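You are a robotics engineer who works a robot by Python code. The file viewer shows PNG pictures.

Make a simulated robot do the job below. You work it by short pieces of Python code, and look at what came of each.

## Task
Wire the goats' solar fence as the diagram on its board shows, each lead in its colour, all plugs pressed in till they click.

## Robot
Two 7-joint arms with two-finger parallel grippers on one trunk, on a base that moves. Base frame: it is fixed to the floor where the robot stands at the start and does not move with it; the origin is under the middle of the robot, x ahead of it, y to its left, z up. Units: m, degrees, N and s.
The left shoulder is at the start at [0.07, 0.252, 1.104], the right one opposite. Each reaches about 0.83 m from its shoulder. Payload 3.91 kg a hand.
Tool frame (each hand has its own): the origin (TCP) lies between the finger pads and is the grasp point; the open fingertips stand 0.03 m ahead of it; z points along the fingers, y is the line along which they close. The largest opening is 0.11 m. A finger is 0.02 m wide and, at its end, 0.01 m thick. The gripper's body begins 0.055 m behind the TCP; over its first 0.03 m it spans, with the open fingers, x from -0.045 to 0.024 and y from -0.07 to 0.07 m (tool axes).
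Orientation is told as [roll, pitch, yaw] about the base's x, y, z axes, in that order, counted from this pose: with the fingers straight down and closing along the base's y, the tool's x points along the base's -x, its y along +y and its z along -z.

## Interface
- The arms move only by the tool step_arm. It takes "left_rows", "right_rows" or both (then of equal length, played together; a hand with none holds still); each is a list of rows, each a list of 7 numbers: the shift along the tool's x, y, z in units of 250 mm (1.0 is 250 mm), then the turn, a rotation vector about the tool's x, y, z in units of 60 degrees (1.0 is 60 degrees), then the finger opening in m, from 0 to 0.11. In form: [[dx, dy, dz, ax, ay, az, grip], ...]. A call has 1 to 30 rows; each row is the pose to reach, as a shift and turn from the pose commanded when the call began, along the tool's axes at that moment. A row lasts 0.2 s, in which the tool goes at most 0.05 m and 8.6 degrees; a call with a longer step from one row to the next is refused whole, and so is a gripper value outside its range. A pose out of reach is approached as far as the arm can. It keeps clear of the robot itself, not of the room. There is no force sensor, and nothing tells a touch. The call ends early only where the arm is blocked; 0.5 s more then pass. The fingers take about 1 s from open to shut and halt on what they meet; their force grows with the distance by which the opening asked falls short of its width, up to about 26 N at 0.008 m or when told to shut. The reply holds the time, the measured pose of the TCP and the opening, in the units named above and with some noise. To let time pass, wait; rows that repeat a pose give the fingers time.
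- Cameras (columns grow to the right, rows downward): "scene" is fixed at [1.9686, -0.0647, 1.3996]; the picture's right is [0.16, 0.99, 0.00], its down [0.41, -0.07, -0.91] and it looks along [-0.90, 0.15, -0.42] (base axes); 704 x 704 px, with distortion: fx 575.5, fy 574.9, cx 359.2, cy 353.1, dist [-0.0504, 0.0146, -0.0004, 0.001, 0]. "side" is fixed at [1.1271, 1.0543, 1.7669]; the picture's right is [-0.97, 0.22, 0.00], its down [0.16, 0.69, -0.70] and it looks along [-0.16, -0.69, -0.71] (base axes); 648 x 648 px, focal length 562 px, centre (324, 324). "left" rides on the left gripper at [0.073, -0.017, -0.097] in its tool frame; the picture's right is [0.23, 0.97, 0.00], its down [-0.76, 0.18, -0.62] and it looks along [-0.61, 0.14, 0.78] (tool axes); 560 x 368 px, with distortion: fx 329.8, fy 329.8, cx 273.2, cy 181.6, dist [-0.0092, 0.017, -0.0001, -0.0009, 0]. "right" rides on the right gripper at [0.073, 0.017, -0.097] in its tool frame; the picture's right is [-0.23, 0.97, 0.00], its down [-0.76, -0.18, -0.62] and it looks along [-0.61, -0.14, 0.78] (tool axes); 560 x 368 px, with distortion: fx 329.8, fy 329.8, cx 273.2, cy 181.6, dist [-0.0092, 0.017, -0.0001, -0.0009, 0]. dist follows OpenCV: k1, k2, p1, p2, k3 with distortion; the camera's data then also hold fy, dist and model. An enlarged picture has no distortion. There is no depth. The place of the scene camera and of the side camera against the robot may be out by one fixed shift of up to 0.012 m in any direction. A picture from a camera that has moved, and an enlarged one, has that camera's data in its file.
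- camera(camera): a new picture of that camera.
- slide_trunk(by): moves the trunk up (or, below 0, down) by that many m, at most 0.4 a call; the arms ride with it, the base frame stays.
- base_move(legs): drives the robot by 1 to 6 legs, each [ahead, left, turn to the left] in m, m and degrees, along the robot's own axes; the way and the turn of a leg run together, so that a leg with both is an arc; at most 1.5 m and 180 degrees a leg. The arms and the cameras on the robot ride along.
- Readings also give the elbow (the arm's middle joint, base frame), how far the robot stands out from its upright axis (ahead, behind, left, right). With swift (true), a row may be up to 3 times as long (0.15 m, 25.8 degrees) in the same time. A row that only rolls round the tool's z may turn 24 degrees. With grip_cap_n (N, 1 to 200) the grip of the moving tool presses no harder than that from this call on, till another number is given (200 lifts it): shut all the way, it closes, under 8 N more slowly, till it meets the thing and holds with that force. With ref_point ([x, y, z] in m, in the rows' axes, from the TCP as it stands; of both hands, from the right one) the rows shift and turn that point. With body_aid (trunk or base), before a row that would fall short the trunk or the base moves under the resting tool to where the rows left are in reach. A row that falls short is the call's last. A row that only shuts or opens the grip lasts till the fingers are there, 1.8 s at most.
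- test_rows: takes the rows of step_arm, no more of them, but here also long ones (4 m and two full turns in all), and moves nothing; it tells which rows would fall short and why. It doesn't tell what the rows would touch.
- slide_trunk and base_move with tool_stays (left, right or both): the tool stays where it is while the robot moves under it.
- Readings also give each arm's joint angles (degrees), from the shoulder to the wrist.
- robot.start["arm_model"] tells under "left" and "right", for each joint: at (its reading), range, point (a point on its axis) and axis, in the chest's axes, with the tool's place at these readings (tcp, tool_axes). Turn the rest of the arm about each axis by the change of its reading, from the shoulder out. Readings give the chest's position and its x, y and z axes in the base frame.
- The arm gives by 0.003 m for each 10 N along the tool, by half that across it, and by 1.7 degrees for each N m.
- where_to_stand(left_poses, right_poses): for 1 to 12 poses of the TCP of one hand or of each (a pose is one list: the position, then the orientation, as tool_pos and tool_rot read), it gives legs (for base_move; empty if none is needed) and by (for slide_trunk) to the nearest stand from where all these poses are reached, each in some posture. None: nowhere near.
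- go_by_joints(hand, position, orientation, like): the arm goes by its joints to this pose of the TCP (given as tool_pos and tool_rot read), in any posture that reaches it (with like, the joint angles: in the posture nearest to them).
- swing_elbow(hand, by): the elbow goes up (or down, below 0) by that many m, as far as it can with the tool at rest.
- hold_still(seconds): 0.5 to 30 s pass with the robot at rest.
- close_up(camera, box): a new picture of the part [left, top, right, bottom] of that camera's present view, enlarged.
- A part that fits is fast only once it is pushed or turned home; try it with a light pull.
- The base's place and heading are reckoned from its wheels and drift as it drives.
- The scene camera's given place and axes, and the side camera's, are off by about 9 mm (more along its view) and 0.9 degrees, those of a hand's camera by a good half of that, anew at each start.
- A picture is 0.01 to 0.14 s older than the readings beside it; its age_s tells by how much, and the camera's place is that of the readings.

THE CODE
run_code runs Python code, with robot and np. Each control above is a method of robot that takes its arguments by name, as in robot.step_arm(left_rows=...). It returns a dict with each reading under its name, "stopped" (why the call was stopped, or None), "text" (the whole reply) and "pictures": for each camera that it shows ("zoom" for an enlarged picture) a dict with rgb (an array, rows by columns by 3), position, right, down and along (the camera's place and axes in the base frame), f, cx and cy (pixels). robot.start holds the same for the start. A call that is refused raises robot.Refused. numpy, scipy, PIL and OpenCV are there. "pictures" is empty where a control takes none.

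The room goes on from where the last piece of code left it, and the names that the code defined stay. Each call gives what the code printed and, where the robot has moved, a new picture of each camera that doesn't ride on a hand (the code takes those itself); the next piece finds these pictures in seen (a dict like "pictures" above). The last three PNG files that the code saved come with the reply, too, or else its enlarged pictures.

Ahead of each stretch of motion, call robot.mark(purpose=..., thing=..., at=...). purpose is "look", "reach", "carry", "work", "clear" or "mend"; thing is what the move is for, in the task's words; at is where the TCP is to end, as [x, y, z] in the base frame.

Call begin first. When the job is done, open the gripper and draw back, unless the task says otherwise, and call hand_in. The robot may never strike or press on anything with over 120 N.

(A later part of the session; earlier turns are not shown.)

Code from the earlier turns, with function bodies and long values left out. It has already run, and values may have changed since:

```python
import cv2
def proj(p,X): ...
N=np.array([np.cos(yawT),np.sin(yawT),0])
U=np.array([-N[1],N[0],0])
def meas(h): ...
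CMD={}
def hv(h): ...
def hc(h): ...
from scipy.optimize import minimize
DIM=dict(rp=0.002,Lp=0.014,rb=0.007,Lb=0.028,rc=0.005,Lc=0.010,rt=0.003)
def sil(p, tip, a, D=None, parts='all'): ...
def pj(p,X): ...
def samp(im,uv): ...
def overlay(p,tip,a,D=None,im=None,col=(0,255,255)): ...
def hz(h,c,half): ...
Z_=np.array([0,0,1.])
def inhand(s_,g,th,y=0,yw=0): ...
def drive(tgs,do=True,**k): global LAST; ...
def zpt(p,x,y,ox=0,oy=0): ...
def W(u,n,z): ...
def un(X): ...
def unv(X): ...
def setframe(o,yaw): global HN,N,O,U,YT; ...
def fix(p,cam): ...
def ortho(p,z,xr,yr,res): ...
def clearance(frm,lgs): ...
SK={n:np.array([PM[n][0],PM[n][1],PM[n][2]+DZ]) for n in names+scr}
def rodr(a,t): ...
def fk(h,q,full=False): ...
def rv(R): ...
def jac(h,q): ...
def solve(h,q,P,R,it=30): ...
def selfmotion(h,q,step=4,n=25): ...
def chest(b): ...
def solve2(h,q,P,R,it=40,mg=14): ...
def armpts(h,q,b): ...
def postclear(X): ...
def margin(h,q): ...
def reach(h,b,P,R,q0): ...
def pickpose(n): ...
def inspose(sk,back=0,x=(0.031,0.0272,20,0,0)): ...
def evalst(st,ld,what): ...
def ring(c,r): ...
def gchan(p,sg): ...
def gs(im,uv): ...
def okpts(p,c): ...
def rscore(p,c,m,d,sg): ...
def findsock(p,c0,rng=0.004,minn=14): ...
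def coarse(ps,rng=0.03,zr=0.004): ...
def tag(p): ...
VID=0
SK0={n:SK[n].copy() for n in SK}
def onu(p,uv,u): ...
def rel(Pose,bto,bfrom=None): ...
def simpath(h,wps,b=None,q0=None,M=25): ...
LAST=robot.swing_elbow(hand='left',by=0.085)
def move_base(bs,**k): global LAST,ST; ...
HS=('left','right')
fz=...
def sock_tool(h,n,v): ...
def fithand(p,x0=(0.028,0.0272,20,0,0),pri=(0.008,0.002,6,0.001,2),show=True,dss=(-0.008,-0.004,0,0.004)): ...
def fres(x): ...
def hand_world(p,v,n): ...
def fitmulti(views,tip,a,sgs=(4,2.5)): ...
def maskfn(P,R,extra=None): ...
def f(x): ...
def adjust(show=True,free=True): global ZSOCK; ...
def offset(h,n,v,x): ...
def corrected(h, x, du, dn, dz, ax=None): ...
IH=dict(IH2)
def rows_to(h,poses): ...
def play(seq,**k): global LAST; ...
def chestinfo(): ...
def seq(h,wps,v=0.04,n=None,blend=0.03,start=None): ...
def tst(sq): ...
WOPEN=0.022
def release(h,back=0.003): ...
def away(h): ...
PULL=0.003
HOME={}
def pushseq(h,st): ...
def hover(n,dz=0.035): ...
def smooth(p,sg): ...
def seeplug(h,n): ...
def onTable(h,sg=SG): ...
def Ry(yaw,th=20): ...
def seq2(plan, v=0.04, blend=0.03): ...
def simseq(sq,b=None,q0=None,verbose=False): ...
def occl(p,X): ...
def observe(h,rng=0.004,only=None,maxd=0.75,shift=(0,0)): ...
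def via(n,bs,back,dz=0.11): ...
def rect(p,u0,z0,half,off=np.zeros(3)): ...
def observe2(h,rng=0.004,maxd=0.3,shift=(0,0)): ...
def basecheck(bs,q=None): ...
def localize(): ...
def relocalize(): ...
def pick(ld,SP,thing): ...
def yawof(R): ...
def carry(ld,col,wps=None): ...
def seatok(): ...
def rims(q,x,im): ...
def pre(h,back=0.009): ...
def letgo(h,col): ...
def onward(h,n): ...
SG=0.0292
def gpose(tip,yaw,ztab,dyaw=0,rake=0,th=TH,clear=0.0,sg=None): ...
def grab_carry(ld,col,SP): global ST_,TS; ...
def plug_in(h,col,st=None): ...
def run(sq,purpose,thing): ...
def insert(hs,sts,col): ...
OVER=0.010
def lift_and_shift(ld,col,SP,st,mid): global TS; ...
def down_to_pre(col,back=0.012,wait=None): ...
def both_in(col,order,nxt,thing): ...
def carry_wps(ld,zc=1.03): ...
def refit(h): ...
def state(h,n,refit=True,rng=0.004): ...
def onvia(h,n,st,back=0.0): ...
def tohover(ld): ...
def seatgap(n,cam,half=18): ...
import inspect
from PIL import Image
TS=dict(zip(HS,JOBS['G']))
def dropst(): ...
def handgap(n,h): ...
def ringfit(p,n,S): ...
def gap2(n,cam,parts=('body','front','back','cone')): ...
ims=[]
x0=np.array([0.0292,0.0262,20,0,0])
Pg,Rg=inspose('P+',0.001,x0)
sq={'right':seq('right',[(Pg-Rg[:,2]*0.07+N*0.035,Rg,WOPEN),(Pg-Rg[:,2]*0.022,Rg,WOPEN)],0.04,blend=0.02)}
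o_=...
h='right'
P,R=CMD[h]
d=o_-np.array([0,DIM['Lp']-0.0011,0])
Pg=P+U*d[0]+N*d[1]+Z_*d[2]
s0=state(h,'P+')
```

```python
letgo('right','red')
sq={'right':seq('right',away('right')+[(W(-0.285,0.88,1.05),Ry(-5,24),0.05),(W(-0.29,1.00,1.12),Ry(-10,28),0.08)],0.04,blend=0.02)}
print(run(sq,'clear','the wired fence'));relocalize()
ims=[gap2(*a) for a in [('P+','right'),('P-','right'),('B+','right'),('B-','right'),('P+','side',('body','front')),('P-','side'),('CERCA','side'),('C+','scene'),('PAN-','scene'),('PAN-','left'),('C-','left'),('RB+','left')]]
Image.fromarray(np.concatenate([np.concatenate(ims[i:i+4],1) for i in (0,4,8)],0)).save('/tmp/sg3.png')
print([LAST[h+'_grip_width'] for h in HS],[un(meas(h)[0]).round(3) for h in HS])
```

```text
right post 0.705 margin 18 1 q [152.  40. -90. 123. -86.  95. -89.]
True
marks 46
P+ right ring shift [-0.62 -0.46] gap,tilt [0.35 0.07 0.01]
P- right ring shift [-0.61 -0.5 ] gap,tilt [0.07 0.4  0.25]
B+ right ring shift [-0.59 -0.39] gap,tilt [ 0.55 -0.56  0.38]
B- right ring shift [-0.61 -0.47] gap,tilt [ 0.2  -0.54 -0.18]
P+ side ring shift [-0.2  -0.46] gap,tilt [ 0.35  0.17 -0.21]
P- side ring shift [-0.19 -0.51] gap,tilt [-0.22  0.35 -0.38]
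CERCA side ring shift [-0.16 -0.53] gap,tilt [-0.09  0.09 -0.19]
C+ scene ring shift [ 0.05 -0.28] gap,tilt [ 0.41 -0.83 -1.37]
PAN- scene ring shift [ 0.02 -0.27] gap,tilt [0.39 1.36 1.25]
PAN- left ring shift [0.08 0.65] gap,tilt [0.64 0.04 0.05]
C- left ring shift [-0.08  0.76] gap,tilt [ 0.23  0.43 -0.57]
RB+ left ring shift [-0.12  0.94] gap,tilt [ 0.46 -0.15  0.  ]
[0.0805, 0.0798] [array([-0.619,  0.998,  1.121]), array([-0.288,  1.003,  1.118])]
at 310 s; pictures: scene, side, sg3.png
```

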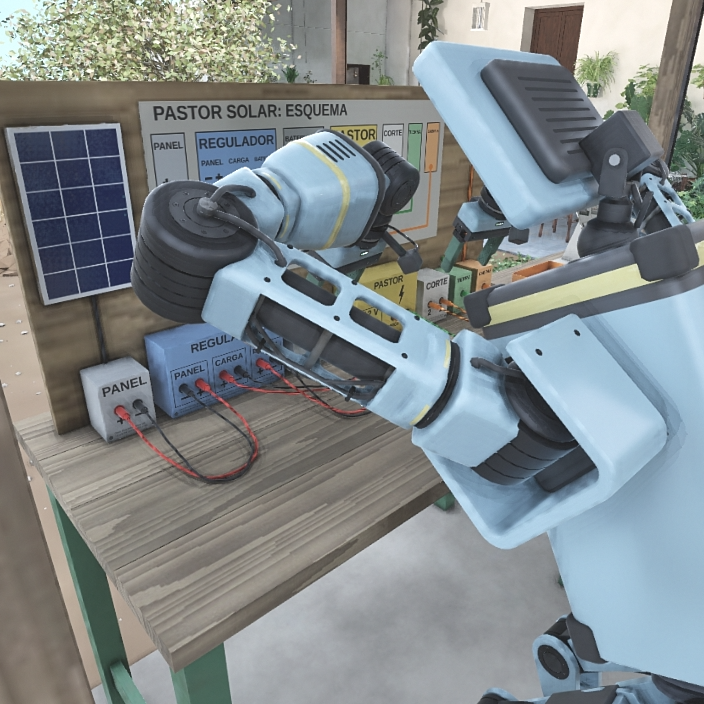

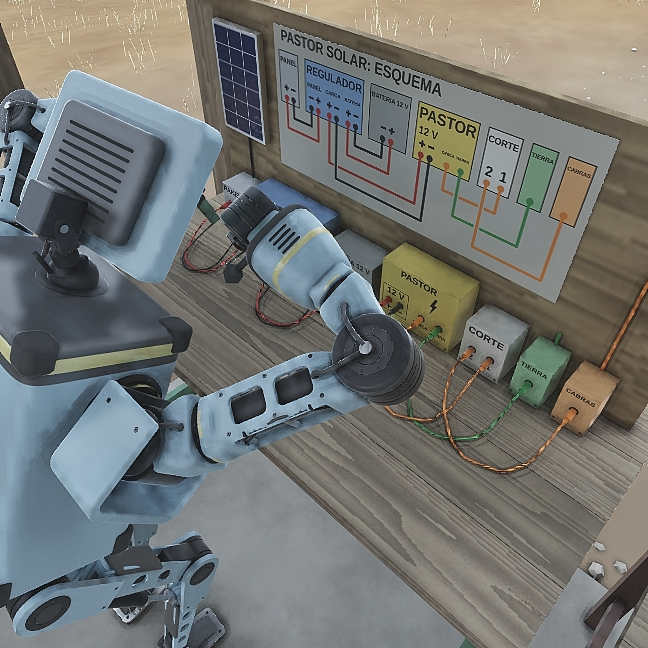

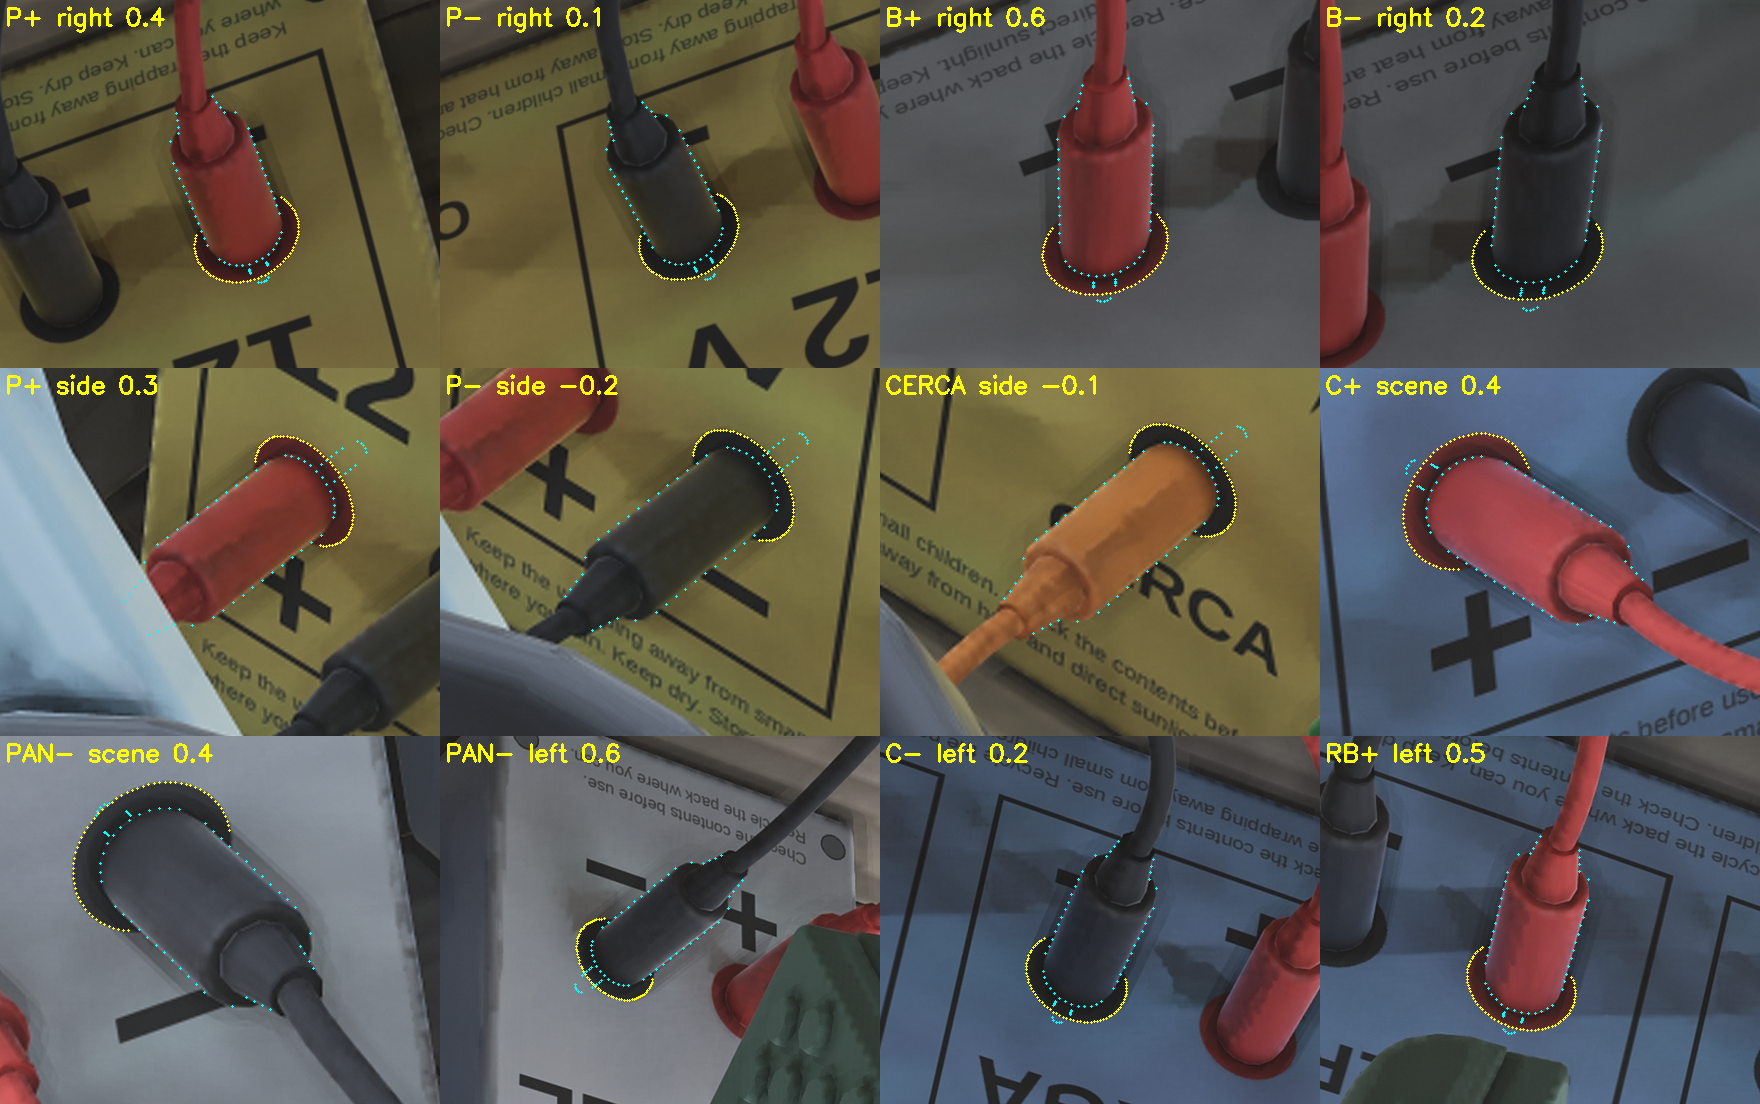

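```python
def gap3(n,cams,parts=('body','back','cone'),k=2):
    V=[]
    for cam in cams:
      for i in range(k):
        if cam in HS: S=SK;full=hc(cam);p=hz(cam,proj(full,W(*SK[n])+N*0.018)[0],36)
        else: S=SK0;p=fz(cam,W(*SK0[n])+N*0.018,20)
        c,sh_,D=ringfit(p,n,S);V.append((p,c,smooth(p,1.5)))
    def pose(x,c):
        a=-N+(x[1]*U+x[2]*Z_)*0.01;a/=np.linalg.norm(a);return c+N*x[0]*1e-3+a*DIM['Lp'],a
    def f(x):
        t=0
        for p,c,im in V:
            P_,Q_,T_=sil(p,*pose(x,c));m=np.isin(T_,parts);u=pj(p,P_[m]);nn=pj(p,Q_[m])-u;nn/=np.linalg.norm(nn,axis=1)[:,None]
            t-=np.average(np.sqrt(np.linalg.norm(samp(im,u+nn*1.8)-samp(im,u-nn*1.8),axis=1)+1),weights=np.where(T_[m]=='back',2,1))
        return t/len(V)+0.003*(x[1]**2+x[2]**2)
    o=min((minimize(f,[g,0,0],method='Nelder-Mead',options=dict(initial_simplex=np.array([[g,0,0],[g+0.6,0,0],[g,1,0],[g,0,1]]))) for g in(0,0.8,1.6)),key=lambda o:o.fun)
    print(n,cams,o.x.round(2));outs=[]
    for p,c,im in V[::k]:
        out=overlay(p,*pose([0,0,0],c)).copy();hh,ww=out.shape[:2];out=out[hh//2-184:hh//2+184,ww//2-220:ww//2+220].copy();cv2.putText(out,'%s %.1f'%(n,o.x[0]),(5,25),0,0.8,(255,255,0),2);outs.append(out)
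    return np.concatenate(outs,0)
ims=[gap3(n,('scene','left')) for n in ['PAN-','RP-','C-','RP+','C+','RB+']]
gap3('PAN+',('scene',))
Image.fromarray(np.concatenate(ims[:4],1)).save('/tmp/sg3.png')
```

```text
PAN- ('scene', 'left') [0.34 1.35 1.38]
RP- ('scene', 'left') [-0.22 -0.11 -0.31]
C- ('scene', 'left') [ 0.02  0.34 -0.5 ]
RP+ ('scene', 'left') [ 0.61  0.72 -0.39]
C+ ('scene', 'left') [ 0.43 -0.65 -1.55]
RB+ ('scene', 'left') [ 0.43 -0.23 -0.89]
PAN+ ('scene',) [-0.3  -0.68  1.07]
at 310 s; pictures: sg3.png
```

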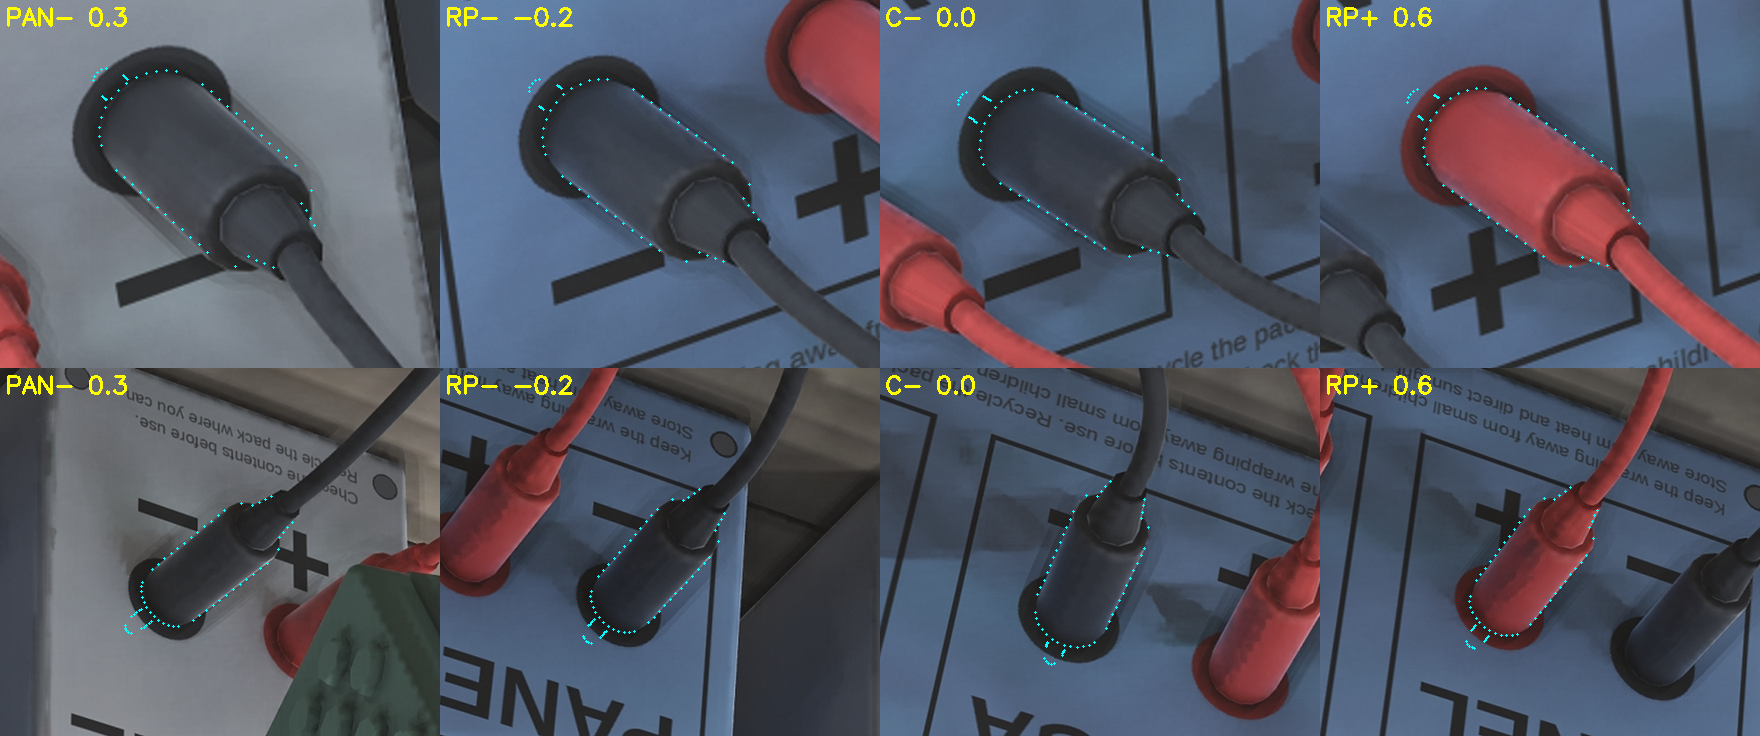

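Request:
hand_in()

```text
Handed in.
```

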